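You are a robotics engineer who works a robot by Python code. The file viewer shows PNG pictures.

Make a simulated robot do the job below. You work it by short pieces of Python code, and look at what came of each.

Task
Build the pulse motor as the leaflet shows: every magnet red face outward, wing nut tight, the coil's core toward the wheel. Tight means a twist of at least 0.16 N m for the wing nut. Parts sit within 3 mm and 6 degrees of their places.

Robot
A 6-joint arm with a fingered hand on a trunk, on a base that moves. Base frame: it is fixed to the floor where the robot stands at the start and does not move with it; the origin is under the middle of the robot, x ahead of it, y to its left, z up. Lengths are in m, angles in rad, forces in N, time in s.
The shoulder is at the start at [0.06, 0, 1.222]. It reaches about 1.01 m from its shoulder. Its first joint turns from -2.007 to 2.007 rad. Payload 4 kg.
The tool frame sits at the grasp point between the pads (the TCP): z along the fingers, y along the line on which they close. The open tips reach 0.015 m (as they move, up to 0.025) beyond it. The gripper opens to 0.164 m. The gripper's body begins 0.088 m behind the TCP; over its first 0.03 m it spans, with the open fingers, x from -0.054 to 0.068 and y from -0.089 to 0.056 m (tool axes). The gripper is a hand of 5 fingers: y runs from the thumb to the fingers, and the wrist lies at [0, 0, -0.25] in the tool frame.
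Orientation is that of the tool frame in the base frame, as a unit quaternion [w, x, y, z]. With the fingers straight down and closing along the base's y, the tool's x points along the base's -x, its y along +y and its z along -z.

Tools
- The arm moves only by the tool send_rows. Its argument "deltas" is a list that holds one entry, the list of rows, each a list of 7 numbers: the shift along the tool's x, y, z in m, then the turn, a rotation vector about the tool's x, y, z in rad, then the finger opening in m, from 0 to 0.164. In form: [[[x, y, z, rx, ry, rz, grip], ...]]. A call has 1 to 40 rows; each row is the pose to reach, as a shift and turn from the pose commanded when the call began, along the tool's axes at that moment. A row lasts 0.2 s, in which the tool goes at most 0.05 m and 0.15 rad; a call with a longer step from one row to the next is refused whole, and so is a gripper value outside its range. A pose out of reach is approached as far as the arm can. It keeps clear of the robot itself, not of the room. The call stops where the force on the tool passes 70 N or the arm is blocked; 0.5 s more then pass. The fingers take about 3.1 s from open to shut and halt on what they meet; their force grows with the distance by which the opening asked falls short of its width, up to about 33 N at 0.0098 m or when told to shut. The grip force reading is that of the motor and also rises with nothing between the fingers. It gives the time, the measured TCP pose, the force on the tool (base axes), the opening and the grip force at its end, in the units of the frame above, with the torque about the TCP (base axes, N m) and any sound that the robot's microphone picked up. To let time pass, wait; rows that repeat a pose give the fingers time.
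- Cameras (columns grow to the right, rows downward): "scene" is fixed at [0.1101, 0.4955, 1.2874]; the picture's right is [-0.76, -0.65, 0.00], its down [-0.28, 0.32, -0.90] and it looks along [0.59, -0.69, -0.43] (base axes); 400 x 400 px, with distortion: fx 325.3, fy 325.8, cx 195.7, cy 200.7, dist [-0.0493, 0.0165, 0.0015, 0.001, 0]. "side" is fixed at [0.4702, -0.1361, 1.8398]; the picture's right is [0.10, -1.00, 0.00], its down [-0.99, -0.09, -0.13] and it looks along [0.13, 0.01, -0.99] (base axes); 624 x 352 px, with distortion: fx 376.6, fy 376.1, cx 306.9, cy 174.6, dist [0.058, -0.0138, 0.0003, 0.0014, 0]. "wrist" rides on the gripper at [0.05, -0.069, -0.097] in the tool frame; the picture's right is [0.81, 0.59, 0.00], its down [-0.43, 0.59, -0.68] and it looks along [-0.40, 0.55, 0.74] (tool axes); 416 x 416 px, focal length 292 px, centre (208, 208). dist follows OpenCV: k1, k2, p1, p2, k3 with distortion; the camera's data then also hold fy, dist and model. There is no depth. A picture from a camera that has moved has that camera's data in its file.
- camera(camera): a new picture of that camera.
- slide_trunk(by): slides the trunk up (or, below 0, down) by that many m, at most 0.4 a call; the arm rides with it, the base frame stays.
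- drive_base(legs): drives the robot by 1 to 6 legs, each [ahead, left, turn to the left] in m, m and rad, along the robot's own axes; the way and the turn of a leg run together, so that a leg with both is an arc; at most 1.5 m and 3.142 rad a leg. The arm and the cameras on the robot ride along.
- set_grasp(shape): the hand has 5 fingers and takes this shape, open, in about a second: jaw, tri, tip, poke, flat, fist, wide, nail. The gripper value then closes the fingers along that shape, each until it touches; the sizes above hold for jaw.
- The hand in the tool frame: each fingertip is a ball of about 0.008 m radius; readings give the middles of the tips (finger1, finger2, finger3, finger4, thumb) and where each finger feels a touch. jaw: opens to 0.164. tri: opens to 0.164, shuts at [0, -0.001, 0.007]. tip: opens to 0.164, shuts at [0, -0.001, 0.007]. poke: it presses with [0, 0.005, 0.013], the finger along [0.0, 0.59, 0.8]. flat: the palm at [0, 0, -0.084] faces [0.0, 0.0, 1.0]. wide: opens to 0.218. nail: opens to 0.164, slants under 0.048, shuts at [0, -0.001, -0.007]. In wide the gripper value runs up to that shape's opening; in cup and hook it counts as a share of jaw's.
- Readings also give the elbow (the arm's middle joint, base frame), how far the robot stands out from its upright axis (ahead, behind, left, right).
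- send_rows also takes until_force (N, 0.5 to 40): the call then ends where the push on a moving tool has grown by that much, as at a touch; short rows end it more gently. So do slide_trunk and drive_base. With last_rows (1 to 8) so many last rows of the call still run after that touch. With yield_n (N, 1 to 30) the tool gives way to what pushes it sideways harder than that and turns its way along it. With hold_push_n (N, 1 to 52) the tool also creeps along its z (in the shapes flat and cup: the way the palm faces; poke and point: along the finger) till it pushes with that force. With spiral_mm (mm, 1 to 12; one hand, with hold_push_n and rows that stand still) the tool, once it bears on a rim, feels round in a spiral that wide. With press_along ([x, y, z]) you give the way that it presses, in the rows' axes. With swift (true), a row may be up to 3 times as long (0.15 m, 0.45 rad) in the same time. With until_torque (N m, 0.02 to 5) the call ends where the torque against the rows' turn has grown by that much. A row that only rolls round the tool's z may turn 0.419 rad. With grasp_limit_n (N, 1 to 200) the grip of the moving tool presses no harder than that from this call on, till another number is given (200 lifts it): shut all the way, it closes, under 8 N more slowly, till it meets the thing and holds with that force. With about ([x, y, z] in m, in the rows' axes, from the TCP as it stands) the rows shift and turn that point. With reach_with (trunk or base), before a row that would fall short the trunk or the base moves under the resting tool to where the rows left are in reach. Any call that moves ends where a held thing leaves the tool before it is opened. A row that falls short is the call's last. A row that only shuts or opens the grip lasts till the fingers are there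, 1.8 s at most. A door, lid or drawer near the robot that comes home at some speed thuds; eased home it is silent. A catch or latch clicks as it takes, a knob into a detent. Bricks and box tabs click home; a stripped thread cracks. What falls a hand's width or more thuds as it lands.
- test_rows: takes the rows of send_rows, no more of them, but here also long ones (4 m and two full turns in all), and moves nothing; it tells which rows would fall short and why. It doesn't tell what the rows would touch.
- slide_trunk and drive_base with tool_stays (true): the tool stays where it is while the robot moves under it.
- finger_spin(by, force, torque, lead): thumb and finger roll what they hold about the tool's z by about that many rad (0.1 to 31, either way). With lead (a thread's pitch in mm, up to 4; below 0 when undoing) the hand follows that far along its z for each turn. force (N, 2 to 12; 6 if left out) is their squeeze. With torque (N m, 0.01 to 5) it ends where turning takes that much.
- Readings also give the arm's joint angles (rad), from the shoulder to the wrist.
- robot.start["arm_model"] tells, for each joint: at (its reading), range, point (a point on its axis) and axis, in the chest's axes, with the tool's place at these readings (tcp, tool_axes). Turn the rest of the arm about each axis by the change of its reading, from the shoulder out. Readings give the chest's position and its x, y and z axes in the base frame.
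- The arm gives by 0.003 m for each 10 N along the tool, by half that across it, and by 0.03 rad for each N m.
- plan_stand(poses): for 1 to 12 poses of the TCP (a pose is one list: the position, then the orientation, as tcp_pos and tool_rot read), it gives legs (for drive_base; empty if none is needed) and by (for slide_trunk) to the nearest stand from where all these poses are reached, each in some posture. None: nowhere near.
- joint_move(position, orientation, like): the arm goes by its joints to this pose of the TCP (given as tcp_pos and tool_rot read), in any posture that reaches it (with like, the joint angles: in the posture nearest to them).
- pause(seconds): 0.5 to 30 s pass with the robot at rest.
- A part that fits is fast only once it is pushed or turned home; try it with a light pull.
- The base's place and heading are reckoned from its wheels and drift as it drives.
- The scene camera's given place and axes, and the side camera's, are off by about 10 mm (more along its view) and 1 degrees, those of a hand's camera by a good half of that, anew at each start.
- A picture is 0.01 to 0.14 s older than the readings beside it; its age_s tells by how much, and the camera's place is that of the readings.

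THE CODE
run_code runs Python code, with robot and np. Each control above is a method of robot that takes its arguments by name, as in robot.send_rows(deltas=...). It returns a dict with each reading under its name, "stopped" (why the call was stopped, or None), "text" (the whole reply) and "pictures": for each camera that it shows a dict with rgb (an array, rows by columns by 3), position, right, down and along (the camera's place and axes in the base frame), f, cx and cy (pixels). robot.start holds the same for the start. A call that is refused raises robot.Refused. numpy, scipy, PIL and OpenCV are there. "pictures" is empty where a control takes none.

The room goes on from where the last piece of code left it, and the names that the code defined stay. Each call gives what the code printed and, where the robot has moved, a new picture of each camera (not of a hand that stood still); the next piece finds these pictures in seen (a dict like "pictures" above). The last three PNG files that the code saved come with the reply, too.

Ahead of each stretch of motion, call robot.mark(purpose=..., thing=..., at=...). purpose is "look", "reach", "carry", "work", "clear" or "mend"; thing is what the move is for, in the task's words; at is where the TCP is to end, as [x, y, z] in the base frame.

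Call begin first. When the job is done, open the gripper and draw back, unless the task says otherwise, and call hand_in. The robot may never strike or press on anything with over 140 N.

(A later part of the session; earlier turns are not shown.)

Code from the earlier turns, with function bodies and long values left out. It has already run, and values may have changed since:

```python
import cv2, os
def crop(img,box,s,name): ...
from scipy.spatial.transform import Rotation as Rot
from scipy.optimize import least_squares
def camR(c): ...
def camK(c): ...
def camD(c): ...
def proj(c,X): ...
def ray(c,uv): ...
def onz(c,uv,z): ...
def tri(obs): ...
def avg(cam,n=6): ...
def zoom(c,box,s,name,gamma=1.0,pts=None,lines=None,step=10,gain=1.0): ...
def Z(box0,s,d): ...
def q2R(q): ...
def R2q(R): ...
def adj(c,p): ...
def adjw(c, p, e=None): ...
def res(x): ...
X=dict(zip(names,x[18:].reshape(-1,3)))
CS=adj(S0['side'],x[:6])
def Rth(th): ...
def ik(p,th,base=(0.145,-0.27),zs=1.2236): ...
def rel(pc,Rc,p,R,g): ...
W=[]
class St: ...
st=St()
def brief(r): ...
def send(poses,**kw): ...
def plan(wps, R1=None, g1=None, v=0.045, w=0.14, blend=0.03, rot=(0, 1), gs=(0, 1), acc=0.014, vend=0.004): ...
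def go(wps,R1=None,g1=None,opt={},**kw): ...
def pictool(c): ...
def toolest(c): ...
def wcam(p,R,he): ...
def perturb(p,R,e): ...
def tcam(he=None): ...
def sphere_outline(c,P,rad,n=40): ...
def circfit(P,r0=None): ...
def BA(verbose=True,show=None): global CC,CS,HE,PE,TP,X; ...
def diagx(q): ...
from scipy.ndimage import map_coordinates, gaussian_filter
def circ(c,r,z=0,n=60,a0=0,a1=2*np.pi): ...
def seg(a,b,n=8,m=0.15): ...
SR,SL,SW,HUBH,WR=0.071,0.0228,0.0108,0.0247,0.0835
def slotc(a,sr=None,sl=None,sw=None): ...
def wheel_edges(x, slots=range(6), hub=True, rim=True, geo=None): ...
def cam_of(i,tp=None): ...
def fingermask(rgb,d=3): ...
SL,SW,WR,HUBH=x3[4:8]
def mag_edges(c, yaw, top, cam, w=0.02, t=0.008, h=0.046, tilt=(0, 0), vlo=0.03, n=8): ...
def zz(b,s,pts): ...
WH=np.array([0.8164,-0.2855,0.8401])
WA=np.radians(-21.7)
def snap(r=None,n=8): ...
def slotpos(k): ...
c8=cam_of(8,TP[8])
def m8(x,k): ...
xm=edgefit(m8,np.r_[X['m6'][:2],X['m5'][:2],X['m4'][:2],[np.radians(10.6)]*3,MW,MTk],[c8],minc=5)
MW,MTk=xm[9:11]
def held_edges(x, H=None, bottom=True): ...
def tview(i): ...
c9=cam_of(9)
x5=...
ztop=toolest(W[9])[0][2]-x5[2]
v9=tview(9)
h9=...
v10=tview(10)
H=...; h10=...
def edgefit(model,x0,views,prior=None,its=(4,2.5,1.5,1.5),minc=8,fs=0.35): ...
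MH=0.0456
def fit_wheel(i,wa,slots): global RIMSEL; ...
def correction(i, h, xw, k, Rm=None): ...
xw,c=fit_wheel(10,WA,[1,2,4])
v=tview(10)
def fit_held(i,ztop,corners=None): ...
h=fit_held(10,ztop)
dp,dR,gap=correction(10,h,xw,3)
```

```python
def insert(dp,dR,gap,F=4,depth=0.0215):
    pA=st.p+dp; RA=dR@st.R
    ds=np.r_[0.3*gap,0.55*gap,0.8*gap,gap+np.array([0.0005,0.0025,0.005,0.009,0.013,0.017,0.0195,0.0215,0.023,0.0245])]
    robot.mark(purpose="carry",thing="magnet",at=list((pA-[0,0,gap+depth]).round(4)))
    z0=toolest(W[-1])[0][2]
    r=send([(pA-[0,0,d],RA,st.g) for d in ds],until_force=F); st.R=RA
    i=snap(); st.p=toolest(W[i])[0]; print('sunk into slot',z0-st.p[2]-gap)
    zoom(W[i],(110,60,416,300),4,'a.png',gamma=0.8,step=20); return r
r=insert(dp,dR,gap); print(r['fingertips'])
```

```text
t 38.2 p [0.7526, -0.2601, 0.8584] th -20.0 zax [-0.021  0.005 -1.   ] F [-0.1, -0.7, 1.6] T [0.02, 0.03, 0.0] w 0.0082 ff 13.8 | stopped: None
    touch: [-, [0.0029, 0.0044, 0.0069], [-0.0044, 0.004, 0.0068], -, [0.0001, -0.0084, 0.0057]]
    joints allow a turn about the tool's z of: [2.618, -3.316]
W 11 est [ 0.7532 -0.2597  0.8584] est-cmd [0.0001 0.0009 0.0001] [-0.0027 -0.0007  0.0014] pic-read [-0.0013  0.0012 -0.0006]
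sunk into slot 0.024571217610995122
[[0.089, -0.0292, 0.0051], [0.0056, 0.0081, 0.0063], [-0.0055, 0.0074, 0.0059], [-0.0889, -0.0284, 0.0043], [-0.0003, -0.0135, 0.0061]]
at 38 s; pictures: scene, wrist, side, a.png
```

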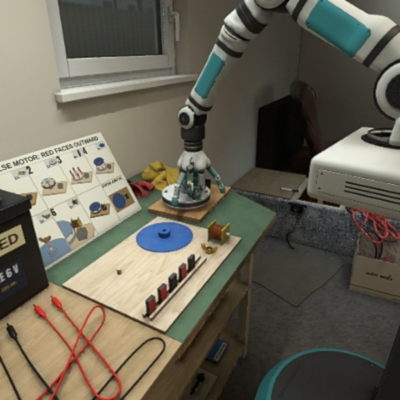

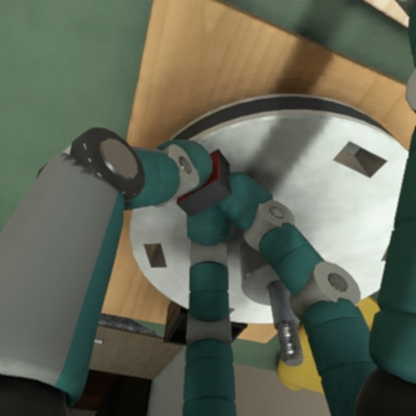

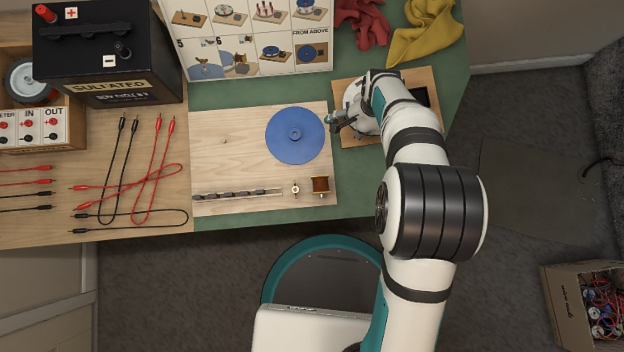

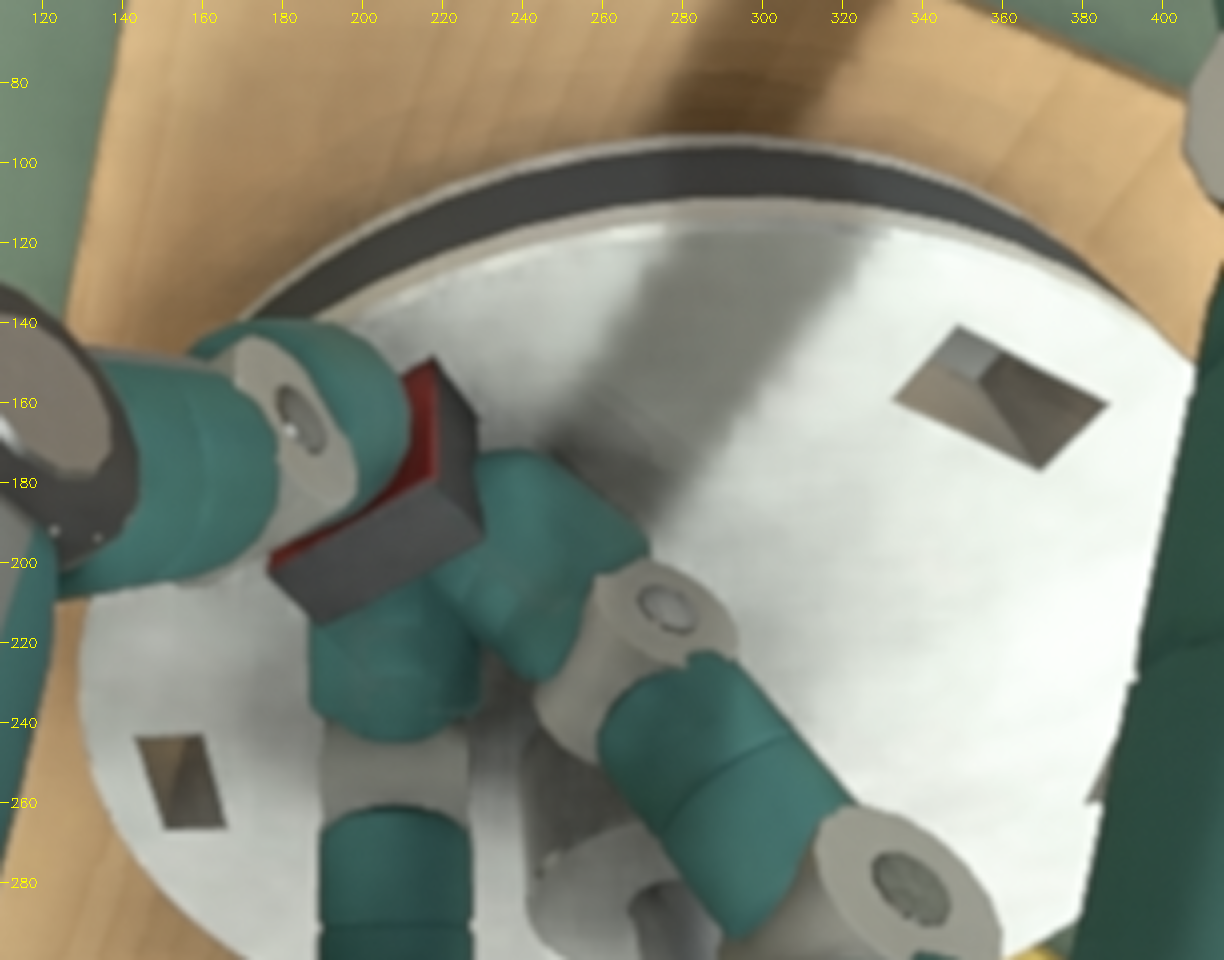

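```python
def fit_wheel(i,wa,slots,tp=0.002,zp=0.001):
    c=cam_of(i); c['mask']=fingermask(c['rgb']); x0=np.r_[WH,0,0,wa]
    P=circ(WH,WR,WH[2],150); d=(WH-c['position'])[:2]; u=(P[:,:2]-WH[:2])@d/np.linalg.norm(d); j=np.argmax(u); sel=(j+np.arange(-42,43))%150
    def model(x,k):
        E=wheel_edges(x,slots=slots,hub=False,rim=True); return E[:-1]+[(E[-1][0][sel],0)]
    x=edgefit(model,x0,[c],prior=lambda x:np.r_[x[3:5]/tp,(x[2]-WH[2])/zp,(x[:2]-WH[:2])/0.002],its=(6,4,3,1.5,1.5))
    return x,c
def depth_in(i,k,ztop,wa):
    xw,c=fit_wheel(i,wa,[(k+1)%6,(k-1)%6],tp=0.03); v=tview(i)
    hh=edgefit(lambda x,k:held_edges(x,bottom=False)[:5],h,[v],prior=lambda x:np.r_[(x[3:5]-h[3:5])/0.01,(x[1]-h[1])/0.0002],minc=3,its=(2.5,1.5,1.5))
    p,R=toolest(W[i]); Rw=Rot.from_rotvec([xw[3],xw[4],0]).as_matrix(); top=Rw.T@(p+R@hh[:3]-xw[:3])
    print('wheel',xw,np.degrees(xw[5]),'held',hh,'top over wheel face',top[2],'radius',np.hypot(*top[:2]))
    return xw,c,hh
xw2,c,hh=depth_in(11,3,ztop,WA)
zoom(c,(110,60,416,340),4,'a.png',gamma=0.8,step=20,lines=[proj(c,P) for P,s in wheel_edges(xw2)])
```

```text
edges 95 of 145 med|r| 0.10
  edges 30 of 31 med|r| 0.36
wheel [ 0.8165 -0.2861  0.84   -0.0026 -0.0173 -0.3743] -21.444018090328623 held [-0.0013 -0.0021 -0.0031 -0.0272  0.0031  0.0037] top over wheel face 0.022685286942038127 radius 0.07021083624215362
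at 38 s; pictures: a.png
```

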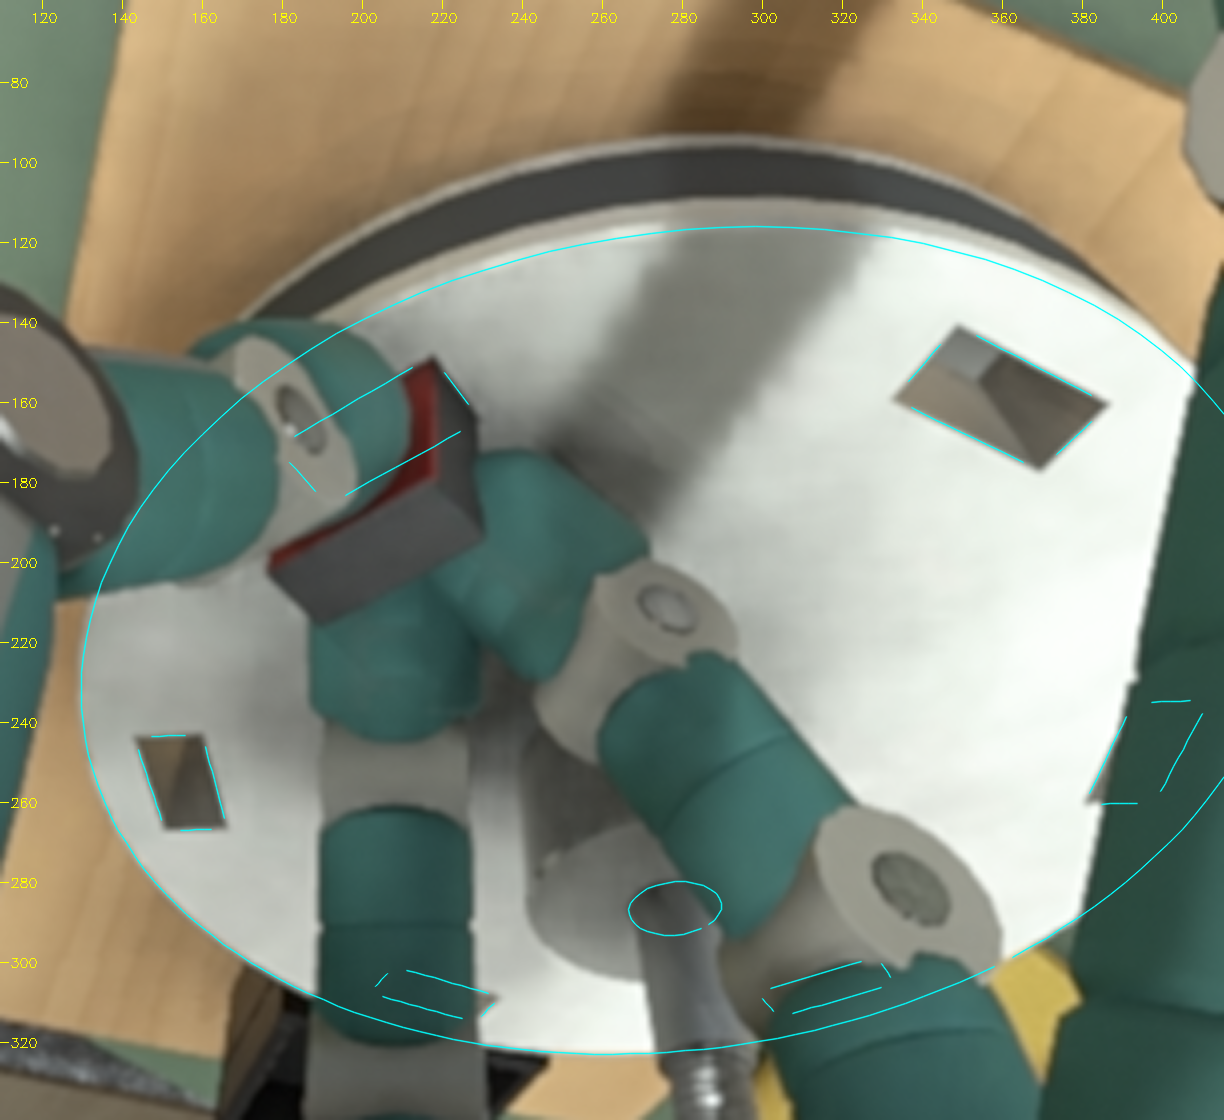

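```python
MP={m:X[m].copy() for m in ['m1','m2','m3','m4','m5','m6']}
def next_magnet(m,th):
    R=Rth(th); tgt=MP[m]+R@[0,0.002,0.003]
    robot.mark(purpose="clear",thing="magnet",at=list((st.p+[0,0,0.05]).round(4)))
    ps=[(st.p.copy(),st.R,0.028)]; st.g=0.028
    ps+=plan([np.r_[st.p[:2],0.935],np.r_[tgt[:2],0.935],tgt],R,0.028,blend=[0.035,0.055],rot=(0.16,0.86),acc=0.011,vend=0.003)
    robot.mark(purpose="reach",thing="magnet",at=list(tgt.round(4)))
    ps+=[(tgt,R,0.0)]
    print(len(ps),'rows'); r=send(ps,grasp_limit_n=14); print(r['fingertips'])
    i=snap(); zoom(W[i],(100,0,416,290),4,'a.png',gamma=0.7,step=20); return i
st.p=np.array([0.7526,-0.2591,0.8585])
i=next_magnet('m4',10.6)
sd=avg('side'); zoom(sd,(335,60,435,145),10,'b.png')
```

```text
17 rows
t 44.5 p [0.5439, 0.0388, 0.8308] th 10.5 zax [-0.004 -0.005 -1.   ] F [-0.9, 0.1, 0.1] T [0.0, 0.02, 0.01] w 0.0084 ff 13.9 | stopped: None
    touch: [-, [0.0062, 0.0065, 0.0059], [-0.0053, 0.0048, 0.0057], -, [0.0001, -0.0053, 0.0073]]
    joints allow a turn about the tool's z of: [2.443, -3.491]
[[0.0992, -0.0339, 0.0003], [0.0073, 0.0099, 0.0064], [-0.0064, 0.009, 0.0055], [-0.0998, -0.0337, -0.0009], [0.0004, -0.0098, 0.0061]]
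W 12 est [0.544  0.0391 0.8308] est-cmd [ 0.0004 -0.0007 -0.0006] [-0.0025  0.0024 -0.0019] pic-read [-0.0023  0.0008 -0.0006]
at 45 s; pictures: scene, wrist, side, a.png, b.png
```

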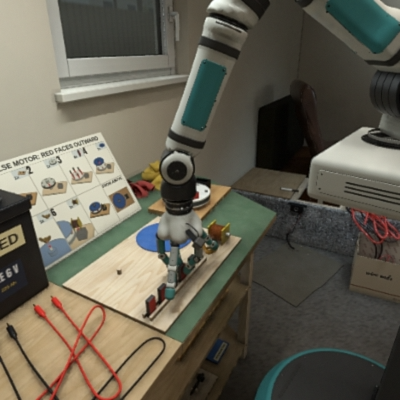

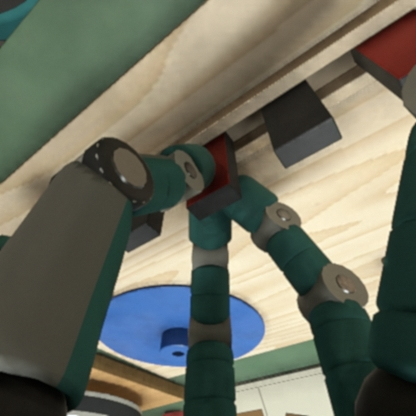

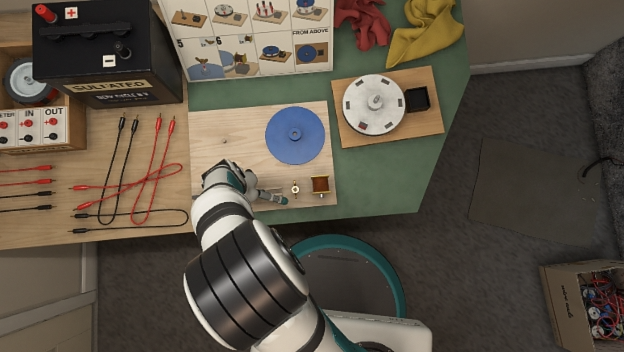

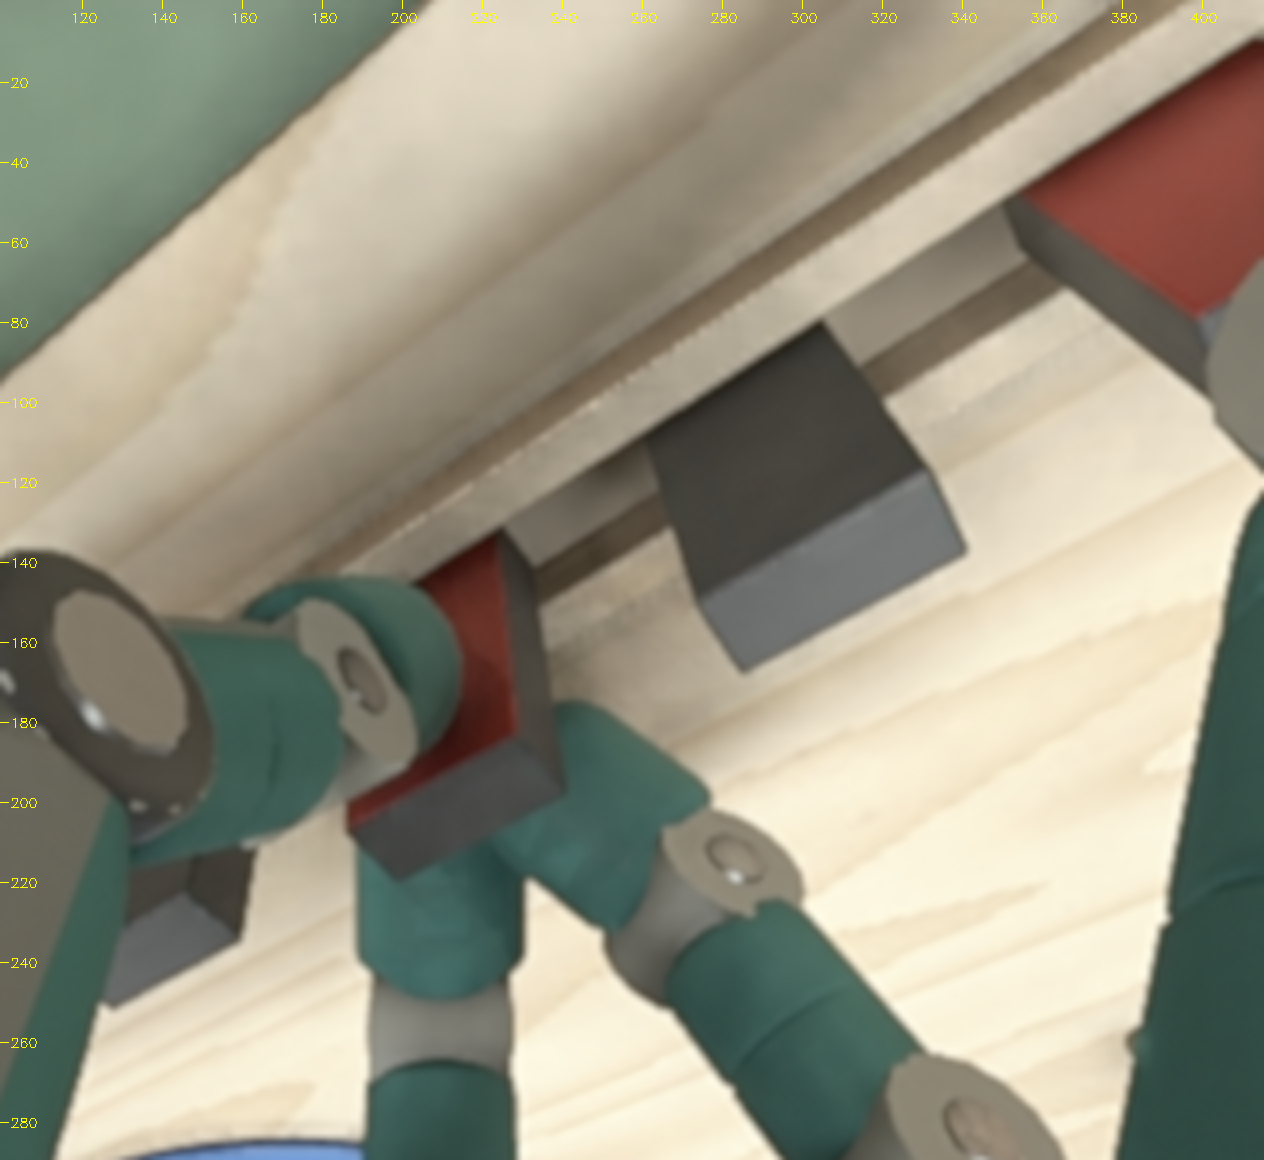

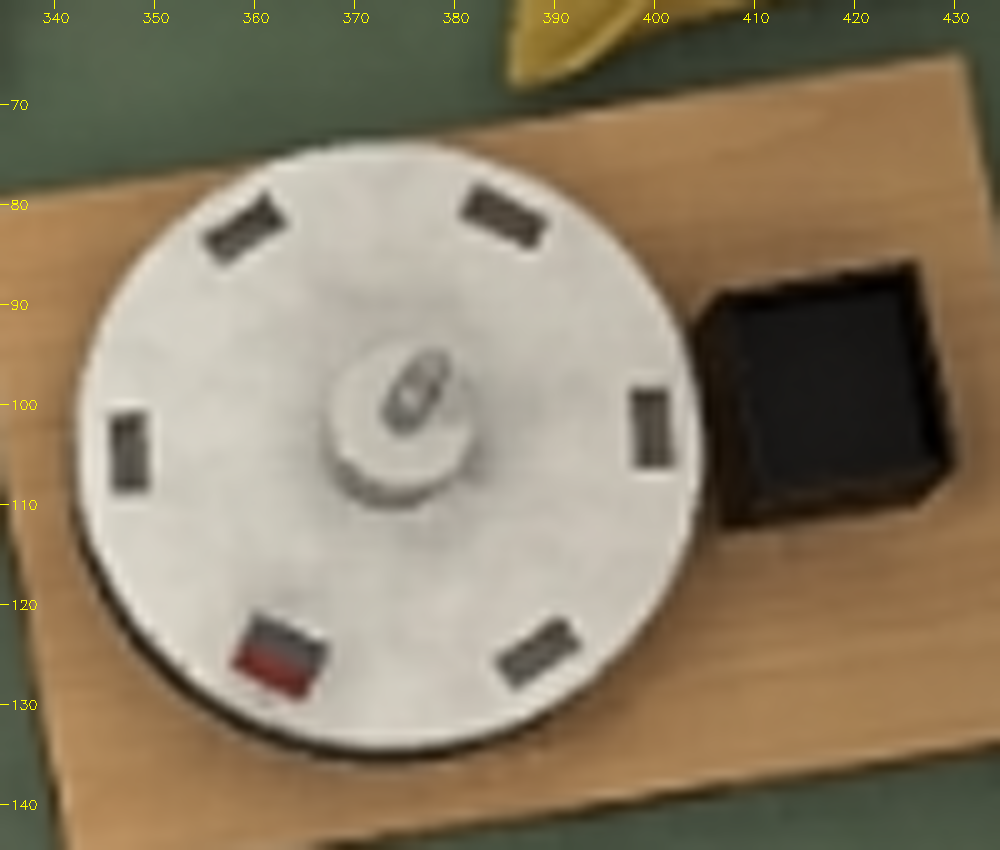

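```python
def wheel_side(free):
    global WA
    sd=avg('side'); cs=dict(CS,rgb=sd['rgb'])
    x2=edgefit(lambda x,k:wheel_edges(np.r_[x[:2],WH[2],0,0,x[2]],slots=free,hub=False,rim=False),np.r_[WH[:2],WA],[cs],prior=lambda x:(x[:2]-WH[:2])/0.0005,its=(2,1.5,1.2)); print('wheel from side',x2[:2],np.degrees(x2[2])); WA=x2[2]
def grasp_height(i,nb):
    c=cam_of(i); m=MP[nb]
    x=edgefit(lambda x,k:mag_edges(x[:2],x[3],x[2],[2,3] if st.R[0,1]>0 else [0,1],w=MW,t=MTk,vlo=0.025),np.r_[m,np.radians(10.6)],[c],minc=5,prior=lambda x:(x[:3]-m)/0.0007)
    print('neighbour off',x[:3]-m,np.degrees(x[3])); return toolest(W[i])[0][2]-x[2]
wheel_side([0,1,2,4,5])
ztop=grasp_height(i,'m3'); print(ztop)
def fit_top(i,ztop,x0):
    v=tview(i)
    hh=edgefit(lambda x,k:held_edges(x,bottom=False),x0,[v],prior=lambda x:np.r_[(x[2]-ztop)/0.0001,x[4]/0.01],minc=3,its=(4,2.5,1.5,1.5))
    zoom(v,(160,100,260,230),8,'a.png',gamma=0.7,lines=[proj(v,P) for P,s in held_edges(hh)]); return hh
hg=fit_top(i,ztop,[0.001,0.001,ztop,0.05,0,0]); print(hg)
```

```text
edges 150 of 150 med|r| 0.09
wheel from side [ 0.8163 -0.2856] -21.816804108818587
  edges 38 of 40 med|r| 0.22
neighbour off [-0.0003  0.0015  0.0013] 10.586345320165574
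-0.00488563302361078
  edges 51 of 55 med|r| 0.18
[ 0.0015  0.0005 -0.0049 -0.0379 -0.0145  0.0266]
at 45 s; pictures: a.png
```

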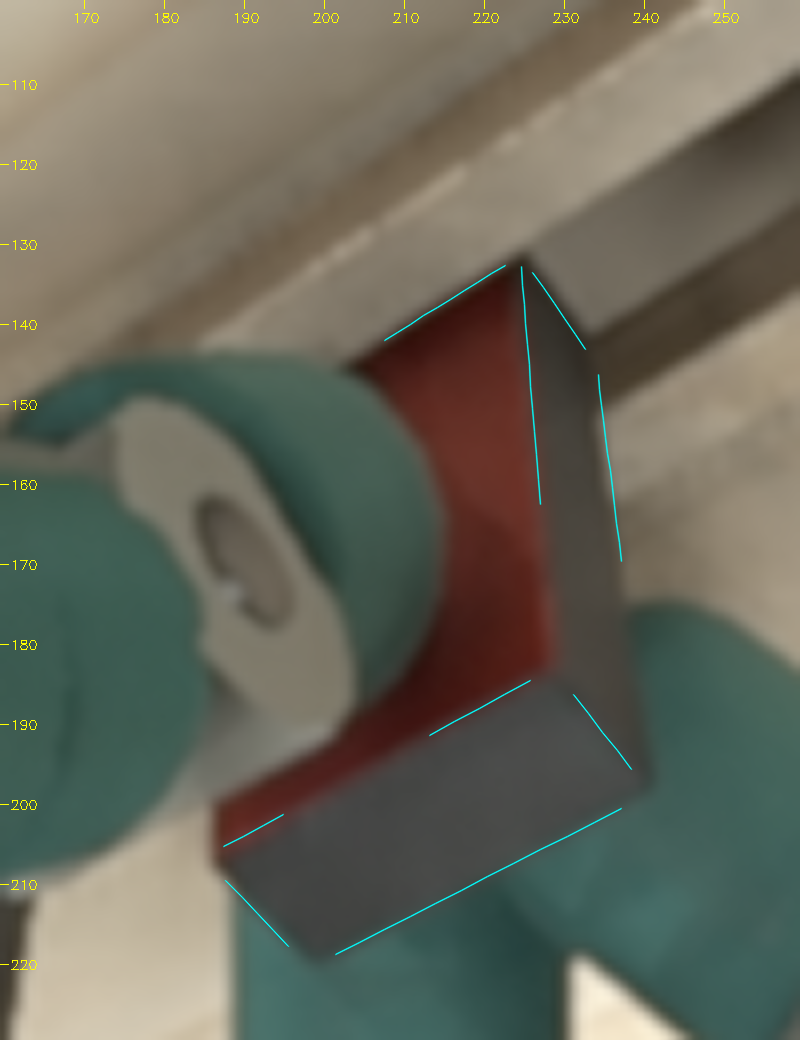

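```python
def carry_magnet(k,bt,ztop):
    sp,th=slotpos(k); R=Rth(th); hov=sp-R@[bt[0],bt[1],ztop+MH+0.006]
    robot.mark(purpose="carry",thing="magnet",at=list(hov.round(4)))
    r=go([np.r_[st.p[:2],0.93],np.r_[hov[:2],0.93],hov],R,blend=[0.055,0.02],rot=(0.14,0.9),acc=0.011,vend=0.003); print(r['fingertips'])
    return snap()
def fit_held(i,ztop,corners=None,zs=0.0005):
    v=tview(i); a=v['rgb']; red=(a[...,0]>1.55*a[...,1])&(a[...,0]>1.55*a[...,2])&(a[...,0]>20); box=np.zeros_like(red); box[105:215,170:240]=True; red&=box
    n,lab,stt,_=cv2.connectedComponentsWithStats(red.astype(np.uint8)); red=lab==(1+np.argmax(stt[1:,4]))
    ys,xs=np.nonzero(red); j=np.argmin(ys-0.5*xs); ab=np.array([xs[j],ys[j]-0.3])
    xr=xs[ys>160]; yr=ys[ys>160]; j=np.argmax(xr+0.6*yr); at=np.array([xr[j]-0.5,yr[j]+1.5])
    obs={'ab':ab,'at':at} if corners is None else corners
    w,t=MW/2,MTk/2; L=dict(at=[w,-t,0],bt=[w,t,0],ct=[-w,t,0],dt=[-w,-t,0],ab=[w,-t,MH],bb=[w,t,MH])
    f=lambda x:np.r_[(proj(v,np.array([L[k] for k in obs])@Rot.from_rotvec(x[3:]).as_matrix().T+x[:3])-np.array(list(obs.values()))).ravel(),(x[2]-ztop)/0.0001,(x[5]-0.015)/0.02]
    x0=least_squares(f,[-0.001,-0.002,ztop,0,0,0],x_scale='jac').x; print('  start',obs,x0)
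    tp=W[i]['tips']; yp=0.5*(tp[4,1]+0.5*(tp[1,1]+tp[2,1]))+0.001
    pin=lambda x:(x[:3]+Rot.from_rotvec(x[3:]).as_matrix()@[0,0,0.0065-ztop])[1]
    h=edgefit(lambda x,k:held_edges(x),x0,[v],prior=lambda x:[(x[2]-ztop)/(0.3*zs),(pin(x)-yp)/0.0003],minc=3,its=(2.2,1.5,1.5))
    print('  held',h,'pinch y',pin(h),'by tips',yp); return h
def measure(i,k,ztop,slots,corners=None):
    h=fit_held(i,ztop,corners); xw,c=fit_wheel(i,WA,slots,tp=0.006); print('  wheel',xw,np.degrees(xw[5]))
    out=correction(i,h,xw,k); print('  dp',out[0],'gap',out[2]); v=tview(i)
    zoom(v,(160,100,250,225),8,'a.png',gamma=0.7,lines=[proj(v,P) for P,s in held_edges(h)]+[proj(c,P) for P,s in wheel_edges(xw,slots=[k],rim=False,hub=False)])
    zoom(v,(120,60,416,300),4,'b.png',gamma=0.8,step=20,lines=[proj(c,P) for P,s in wheel_edges(xw)])
    return h,out
ztop=-0.004
i=carry_magnet(1,(0.001,0.0),ztop)
h,out=measure(i,1,ztop,[0,2,5])
```

```text
t 50.1 p [0.8717, -0.2429, 0.8869] th -141.8 zax [ 0.003 -0.004 -1.   ] F [-0.8, -0.7, 0.1] T [-0.01, 0.02, 0.0] w 0.0088 ff 13.9 | stopped: None
    touch: [-, [0.0067, 0.0053, 0.0062], [-0.0069, 0.0045, 0.0058], -, [0.0003, -0.0063, 0.0063]]
    joints allow a turn about the tool's z of: [0.349, -5.411]
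[[0.0898, -0.03, 0.0049], [0.0073, 0.0099, 0.0064], [-0.0064, 0.009, 0.0055], [-0.089, -0.0293, 0.0049], [0.0004, -0.0105, 0.0064]]
W 13 est [ 0.8727 -0.2422  0.8872] est-cmd [ 0.0011 -0.0014 -0.0005] [-0.0034 -0.0014 -0.0003] pic-read [-0.0006  0.0017  0.0002]
  start {'ab': array([224. , 128.7]), 'at': array([227.5, 183.5])} [ 0.0009  0.0009 -0.004  -0.006   0.0098  0.015 ]
  edges 68 of 71 med|r| 0.20
  held [ 0.001   0.0007 -0.0041 -0.0023  0.0166  0.0444] pinch y 0.0006850806202198902 by tips 0.00047499999999999973
  edges 132 of 175 med|r| 0.10
  wheel [ 0.817  -0.2866  0.8407 -0.0013 -0.0015 -0.3786] -21.689803014397842
bottom - slot (tool axes, mm) [ 1.65  0.55 -4.96] turn needed (tool axes) [ 0.0034 -0.0201 -0.047 ]
  dp [-0.0002  0.0009  0.    ] gap 0.004970893444187774
at 50 s; pictures: scene, wrist, side, a.png, b.png
```

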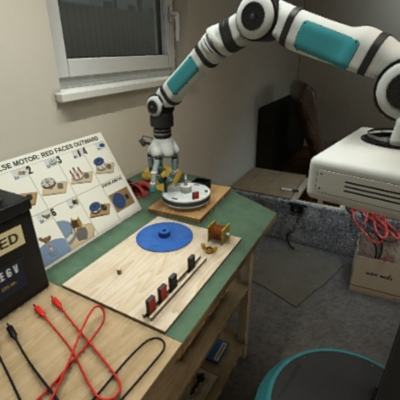

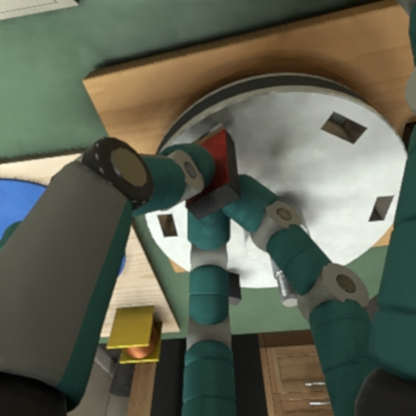

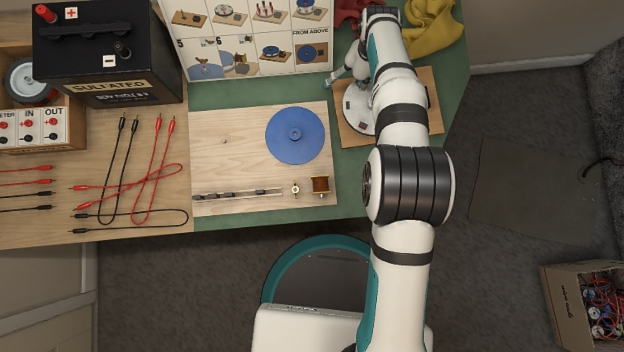

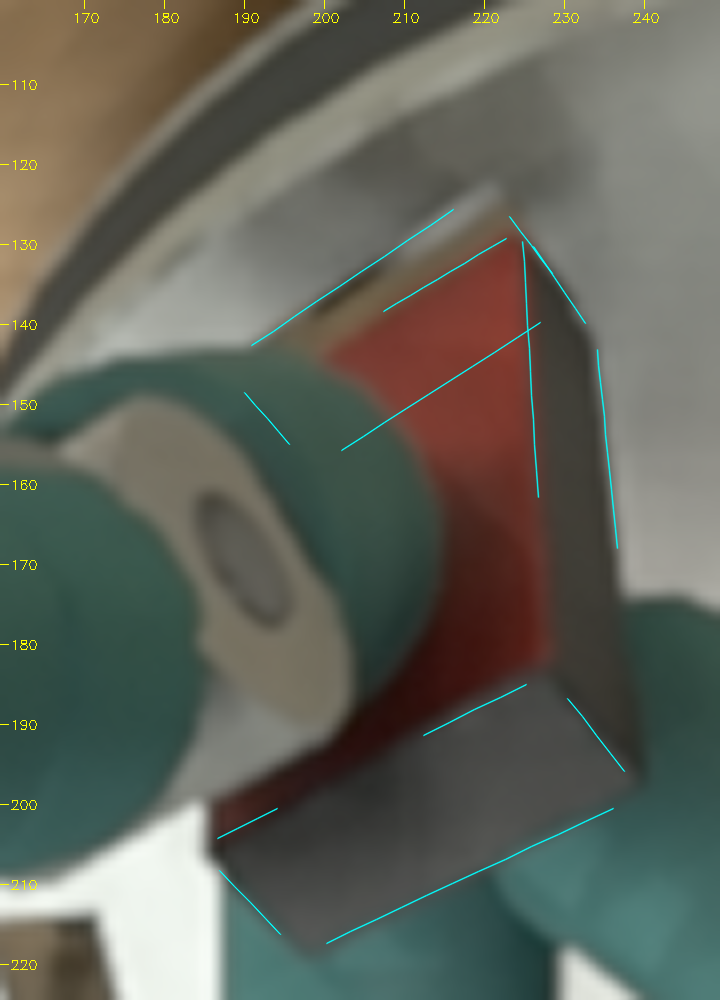

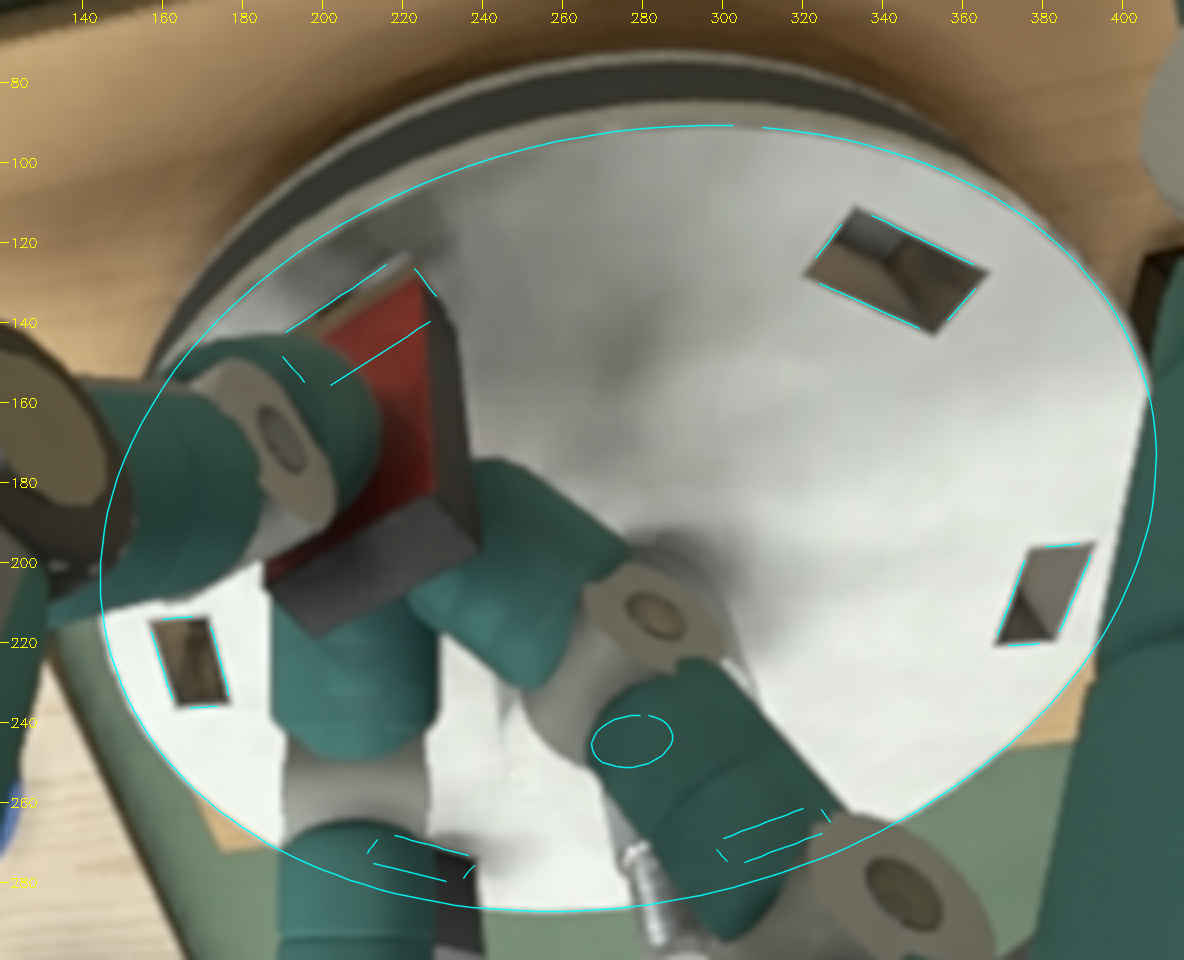

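```python
def insert(dp,dR,gap,F=3,depth=0.023):
    pA=st.p+dp; RA=dR@st.R
    ds=np.r_[0.2*gap,0.45*gap,0.75*gap,gap+np.array([0.0005,0.0025,0.005,0.009,0.013,0.017,0.0205,0.023,0.0245])]
    robot.mark(purpose="carry",thing="magnet",at=list((pA-[0,0,gap+depth]).round(4)))
    z0=toolest(W[-1])[0][2]
    r=send([(pA-[0,0,d],RA,st.g) for d in ds],until_force=F); st.R=RA
    i=snap()
    if r['stopped']: st.p=np.r_[pA[:2],toolest(W[i])[0][2]]
    print('sunk into slot',z0-toolest(W[i])[0][2]-gap)
    zoom(W[i],(110,60,416,300),4,'a.png',gamma=0.8,step=20); return i
h[5]=0.036
out=correction(i,h,fit_wheel(i,WA,[0,2,5],tp=0.006)[0],1)
i=insert(*out); xw2,c,hh=depth_in(i,1,ztop,WA)
```

```text
edges 132 of 175 med|r| 0.10
bottom - slot (tool axes, mm) [ 1.65  0.55 -4.96] turn needed (tool axes) [ 0.0034 -0.0202 -0.0386]
t 52.1 p [0.8722, -0.2403, 0.8792] th -139.7 zax [-0.008  0.017 -1.   ] F [-0.4, -0.2, 0.0] T [0.01, 0.02, 0.0] w 0.0088 ff 14.2 | stopped: stopped in row 8: the force on the tool changed by as much as was asked; the commanded pose now lies on the row's line, as far along as the tool got
    touch: [-, [0.0064, 0.0048, 0.0059], [-0.0071, 0.0051, 0.006], -, [-0.0001, -0.0058, 0.0066]]
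    joints allow a turn about the tool's z of: [0.524, -5.411]
    stopped in row 8: the force on the tool changed by as much as was asked; the commanded pose now lies on the row's line, as far along as the tool got
W 14 est [ 0.8729 -0.2407  0.8789] est-cmd [ 0.0007 -0.0004 -0.0003] [-0.0022 -0.0026 -0.0012] pic-read [-0.0012 -0.0004 -0.001 ]
sunk into slot 0.003334225980483052
  edges 98 of 145 med|r| 0.11
  edges 30 of 31 med|r| 0.18
wheel [ 0.8162 -0.2864  0.8409 -0.0166  0.0065 -0.3898] -22.33217926243118 held [ 0.0008  0.0007 -0.0042 -0.0034  0.017  -0.0174] top over wheel face 0.04327066409179734 radius 0.07151293099597313
at 52 s; pictures: scene, wrist, side, a.png
```

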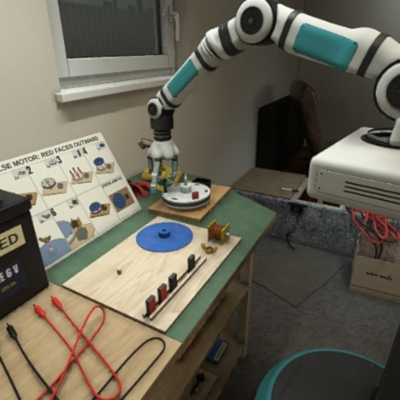

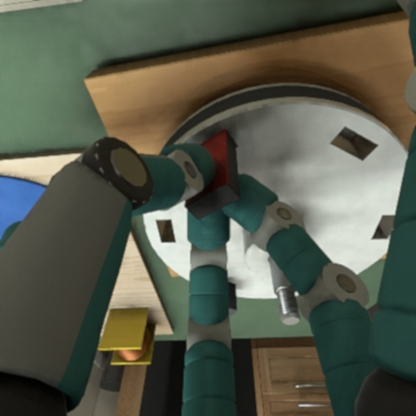

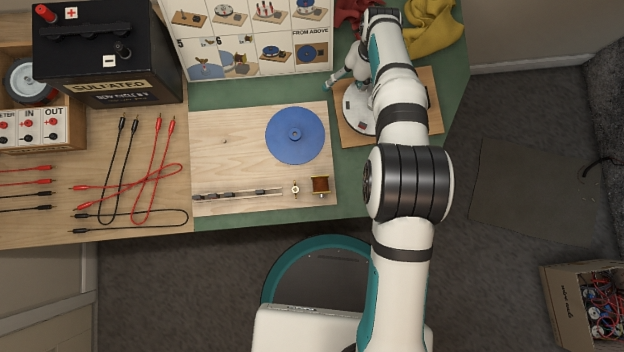

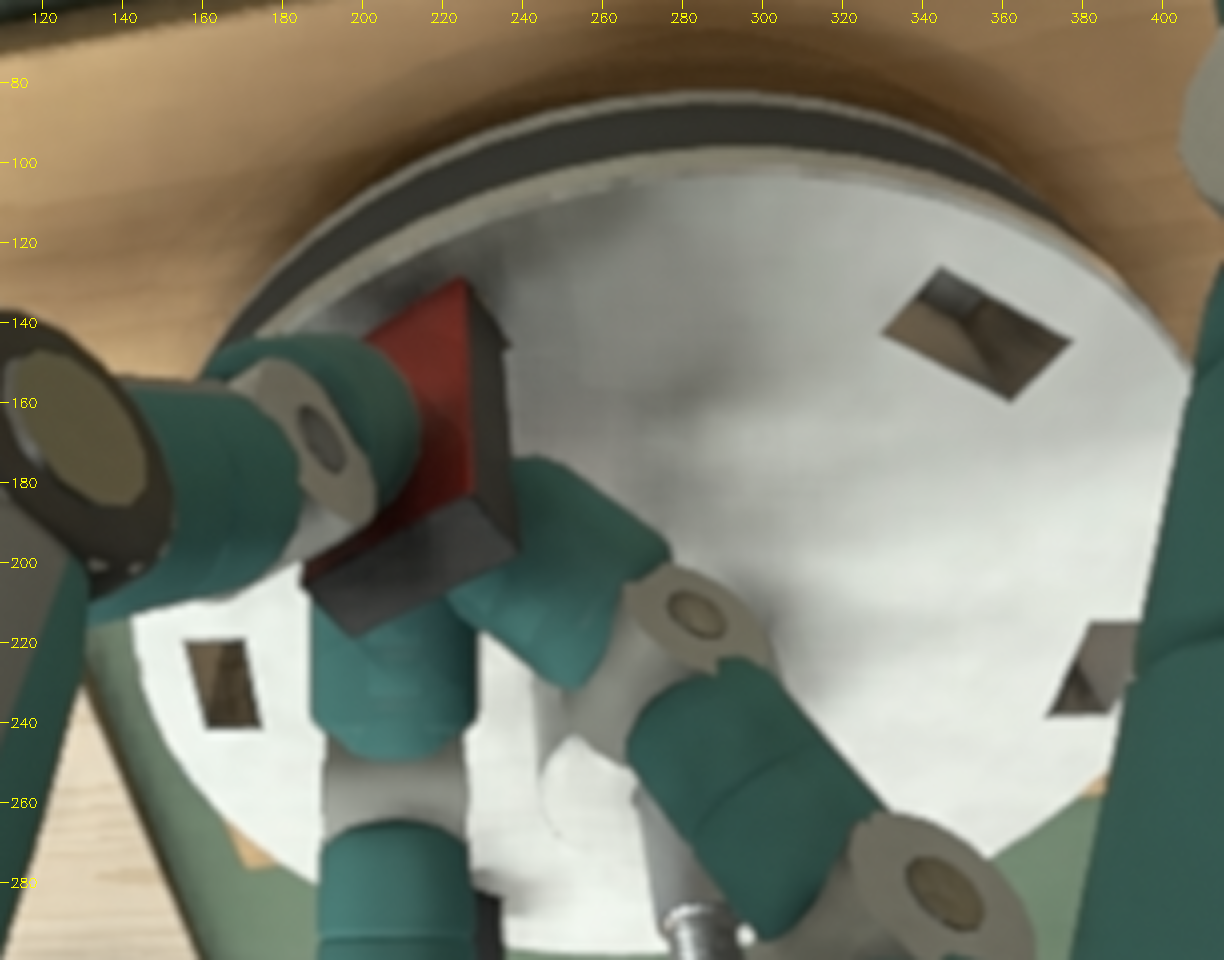

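```python
h2=fit_held(i,ztop); o=correction(i,h2,xw2,1); print(o[0],o[2])
v=tview(i)
zoom(v,(180,110,255,225),10,'a.png',gamma=0.5)
zoom(v,(180,110,255,225),10,'b.png',gamma=0.5,lines=[proj(v,P) for P,s in held_edges(h2)]+[proj(c,P) for P,s in wheel_edges(xw2,slots=[1],rim=False,hub=False)])
```

```text
start {'ab': array([225. , 128.7]), 'at': array([227.5, 183.5])} [ 0.001   0.0009 -0.004  -0.0127  0.0187  0.015 ]
  edges 69 of 71 med|r| 0.21
  held [ 0.0008  0.0008 -0.0041 -0.0045  0.0337  0.0237] pinch y 0.0008534454081617384 by tips 0.00047499999999999973
bottom - slot (tool axes, mm) [ 0.22 -1.02  2.42] turn needed (tool axes) [ 0.0012 -0.0168  0.0227]
[-0.0004 -0.0011  0.    ] -0.002417985718561999
at 52 s; pictures: a.png, b.png
```

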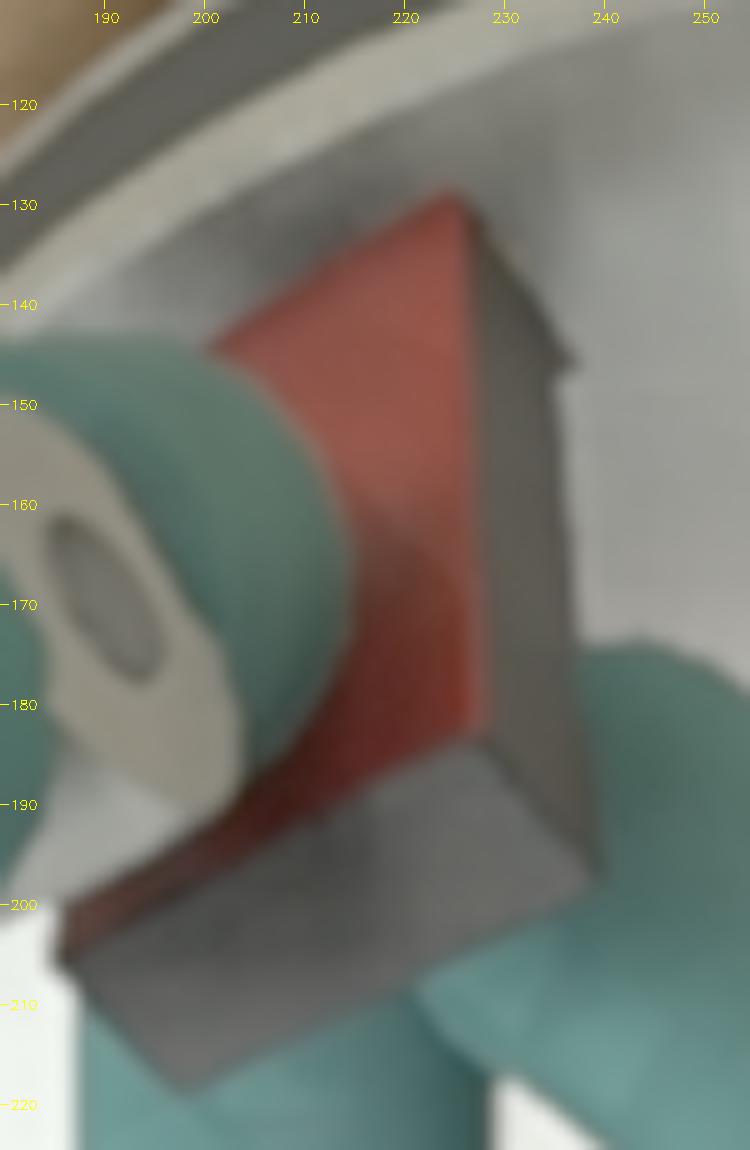

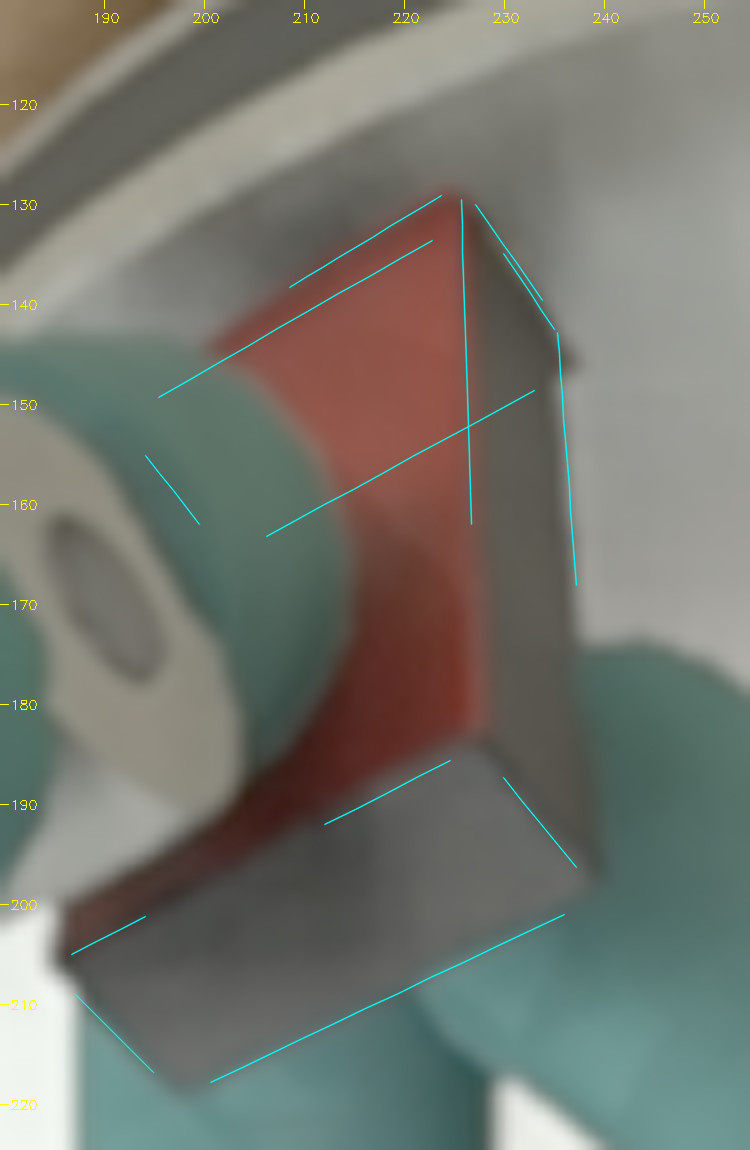

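```python
for H in (0.043,0.044,0.045):
  for zt in (-0.004,-0.005,-0.006):
    MH=H
    import io,contextlib
    with contextlib.redirect_stdout(io.StringIO()):
        hA=fit_held(14,zt,zs=0.0001); hB=fit_held(13,zt,zs=0.0001)
    print(H,zt,hA,hB); o=correction(14,hA,xw2,1)
# slot depth and rack floor, for the magnet's length
c9=cam_of(12); zoom(c9,(215,60,370,170),8,'a.png',gamma=0.6)
```

```text
0.043 -0.004 [ 0.0008  0.0011 -0.004   0.0333  0.0485  0.0319] [ 0.0011  0.0008 -0.004   0.032   0.0298  0.0473]
bottom - slot (tool axes, mm) [ 0.81 -2.33 -0.14] turn needed (tool axes) [-0.0363 -0.0325  0.0147]
0.043 -0.005 [ 0.0012  0.0005 -0.005   0.0283  0.0446  0.0357] [ 0.0014  0.0006 -0.005   0.0352  0.0257  0.0463]
bottom - slot (tool axes, mm) [ 1.   -2.76 -1.12] turn needed (tool axes) [-0.0314 -0.0285  0.0109]
0.043 -0.006 [ 0.0017 -0.0002 -0.006   0.022   0.0375  0.036 ] [ 0.0019 -0.0002 -0.006   0.0275  0.019   0.0437]
bottom - slot (tool axes, mm) [ 1.19 -3.17 -2.09] turn needed (tool axes) [-0.0252 -0.0213  0.0106]
0.044 -0.004 [ 0.0008  0.001  -0.004   0.0192  0.0427  0.0294] [ 0.001   0.0008 -0.004   0.0188  0.0255  0.0484]
bottom - slot (tool axes, mm) [ 0.57 -1.82  0.89] turn needed (tool axes) [-0.0223 -0.0264  0.0172]
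0.044 -0.005 [ 0.0012  0.0004 -0.005   0.0139  0.0375  0.0345] [ 0.0015  0.0001 -0.005   0.0104  0.0192  0.0447]
bottom - slot (tool axes, mm) [ 0.76 -2.26 -0.09] turn needed (tool axes) [-0.0172 -0.0211  0.012 ]
0.044 -0.006 [ 0.0018 -0.0005 -0.006   0.002   0.0301  0.0285] [ 0.002  -0.0005 -0.006   0.0057  0.011   0.0371]
bottom - slot (tool axes, mm) [ 0.97 -2.59 -1.07] turn needed (tool axes) [-0.0054 -0.0133  0.0179]
0.045 -0.004 [ 0.0008  0.0009 -0.004   0.0045  0.0369  0.0275] [ 0.001   0.0007 -0.004   0.0053  0.0203  0.0468]
bottom - slot (tool axes, mm) [ 0.33 -1.3   1.91] turn needed (tool axes) [-0.0077 -0.0203  0.0189]
0.045 -0.005 [ 0.0012  0.0001 -0.005  -0.0043  0.0317  0.025 ] [ 0.0015  0.0001 -0.005  -0.0012  0.0129  0.0421]
bottom - slot (tool axes, mm) [ 0.55 -1.68  0.92] turn needed (tool axes) [ 0.001  -0.0148  0.0213]
0.045 -0.006 [ 0.0018 -0.0006 -0.006  -0.0105  0.0238  0.0291] [ 0.002  -0.0007 -0.006  -0.0092  0.0054  0.0388]
bottom - slot (tool axes, mm) [ 0.74 -2.12 -0.07] turn needed (tool axes) [ 0.0069 -0.0068  0.0172]
at 52 s; pictures: a.png
```

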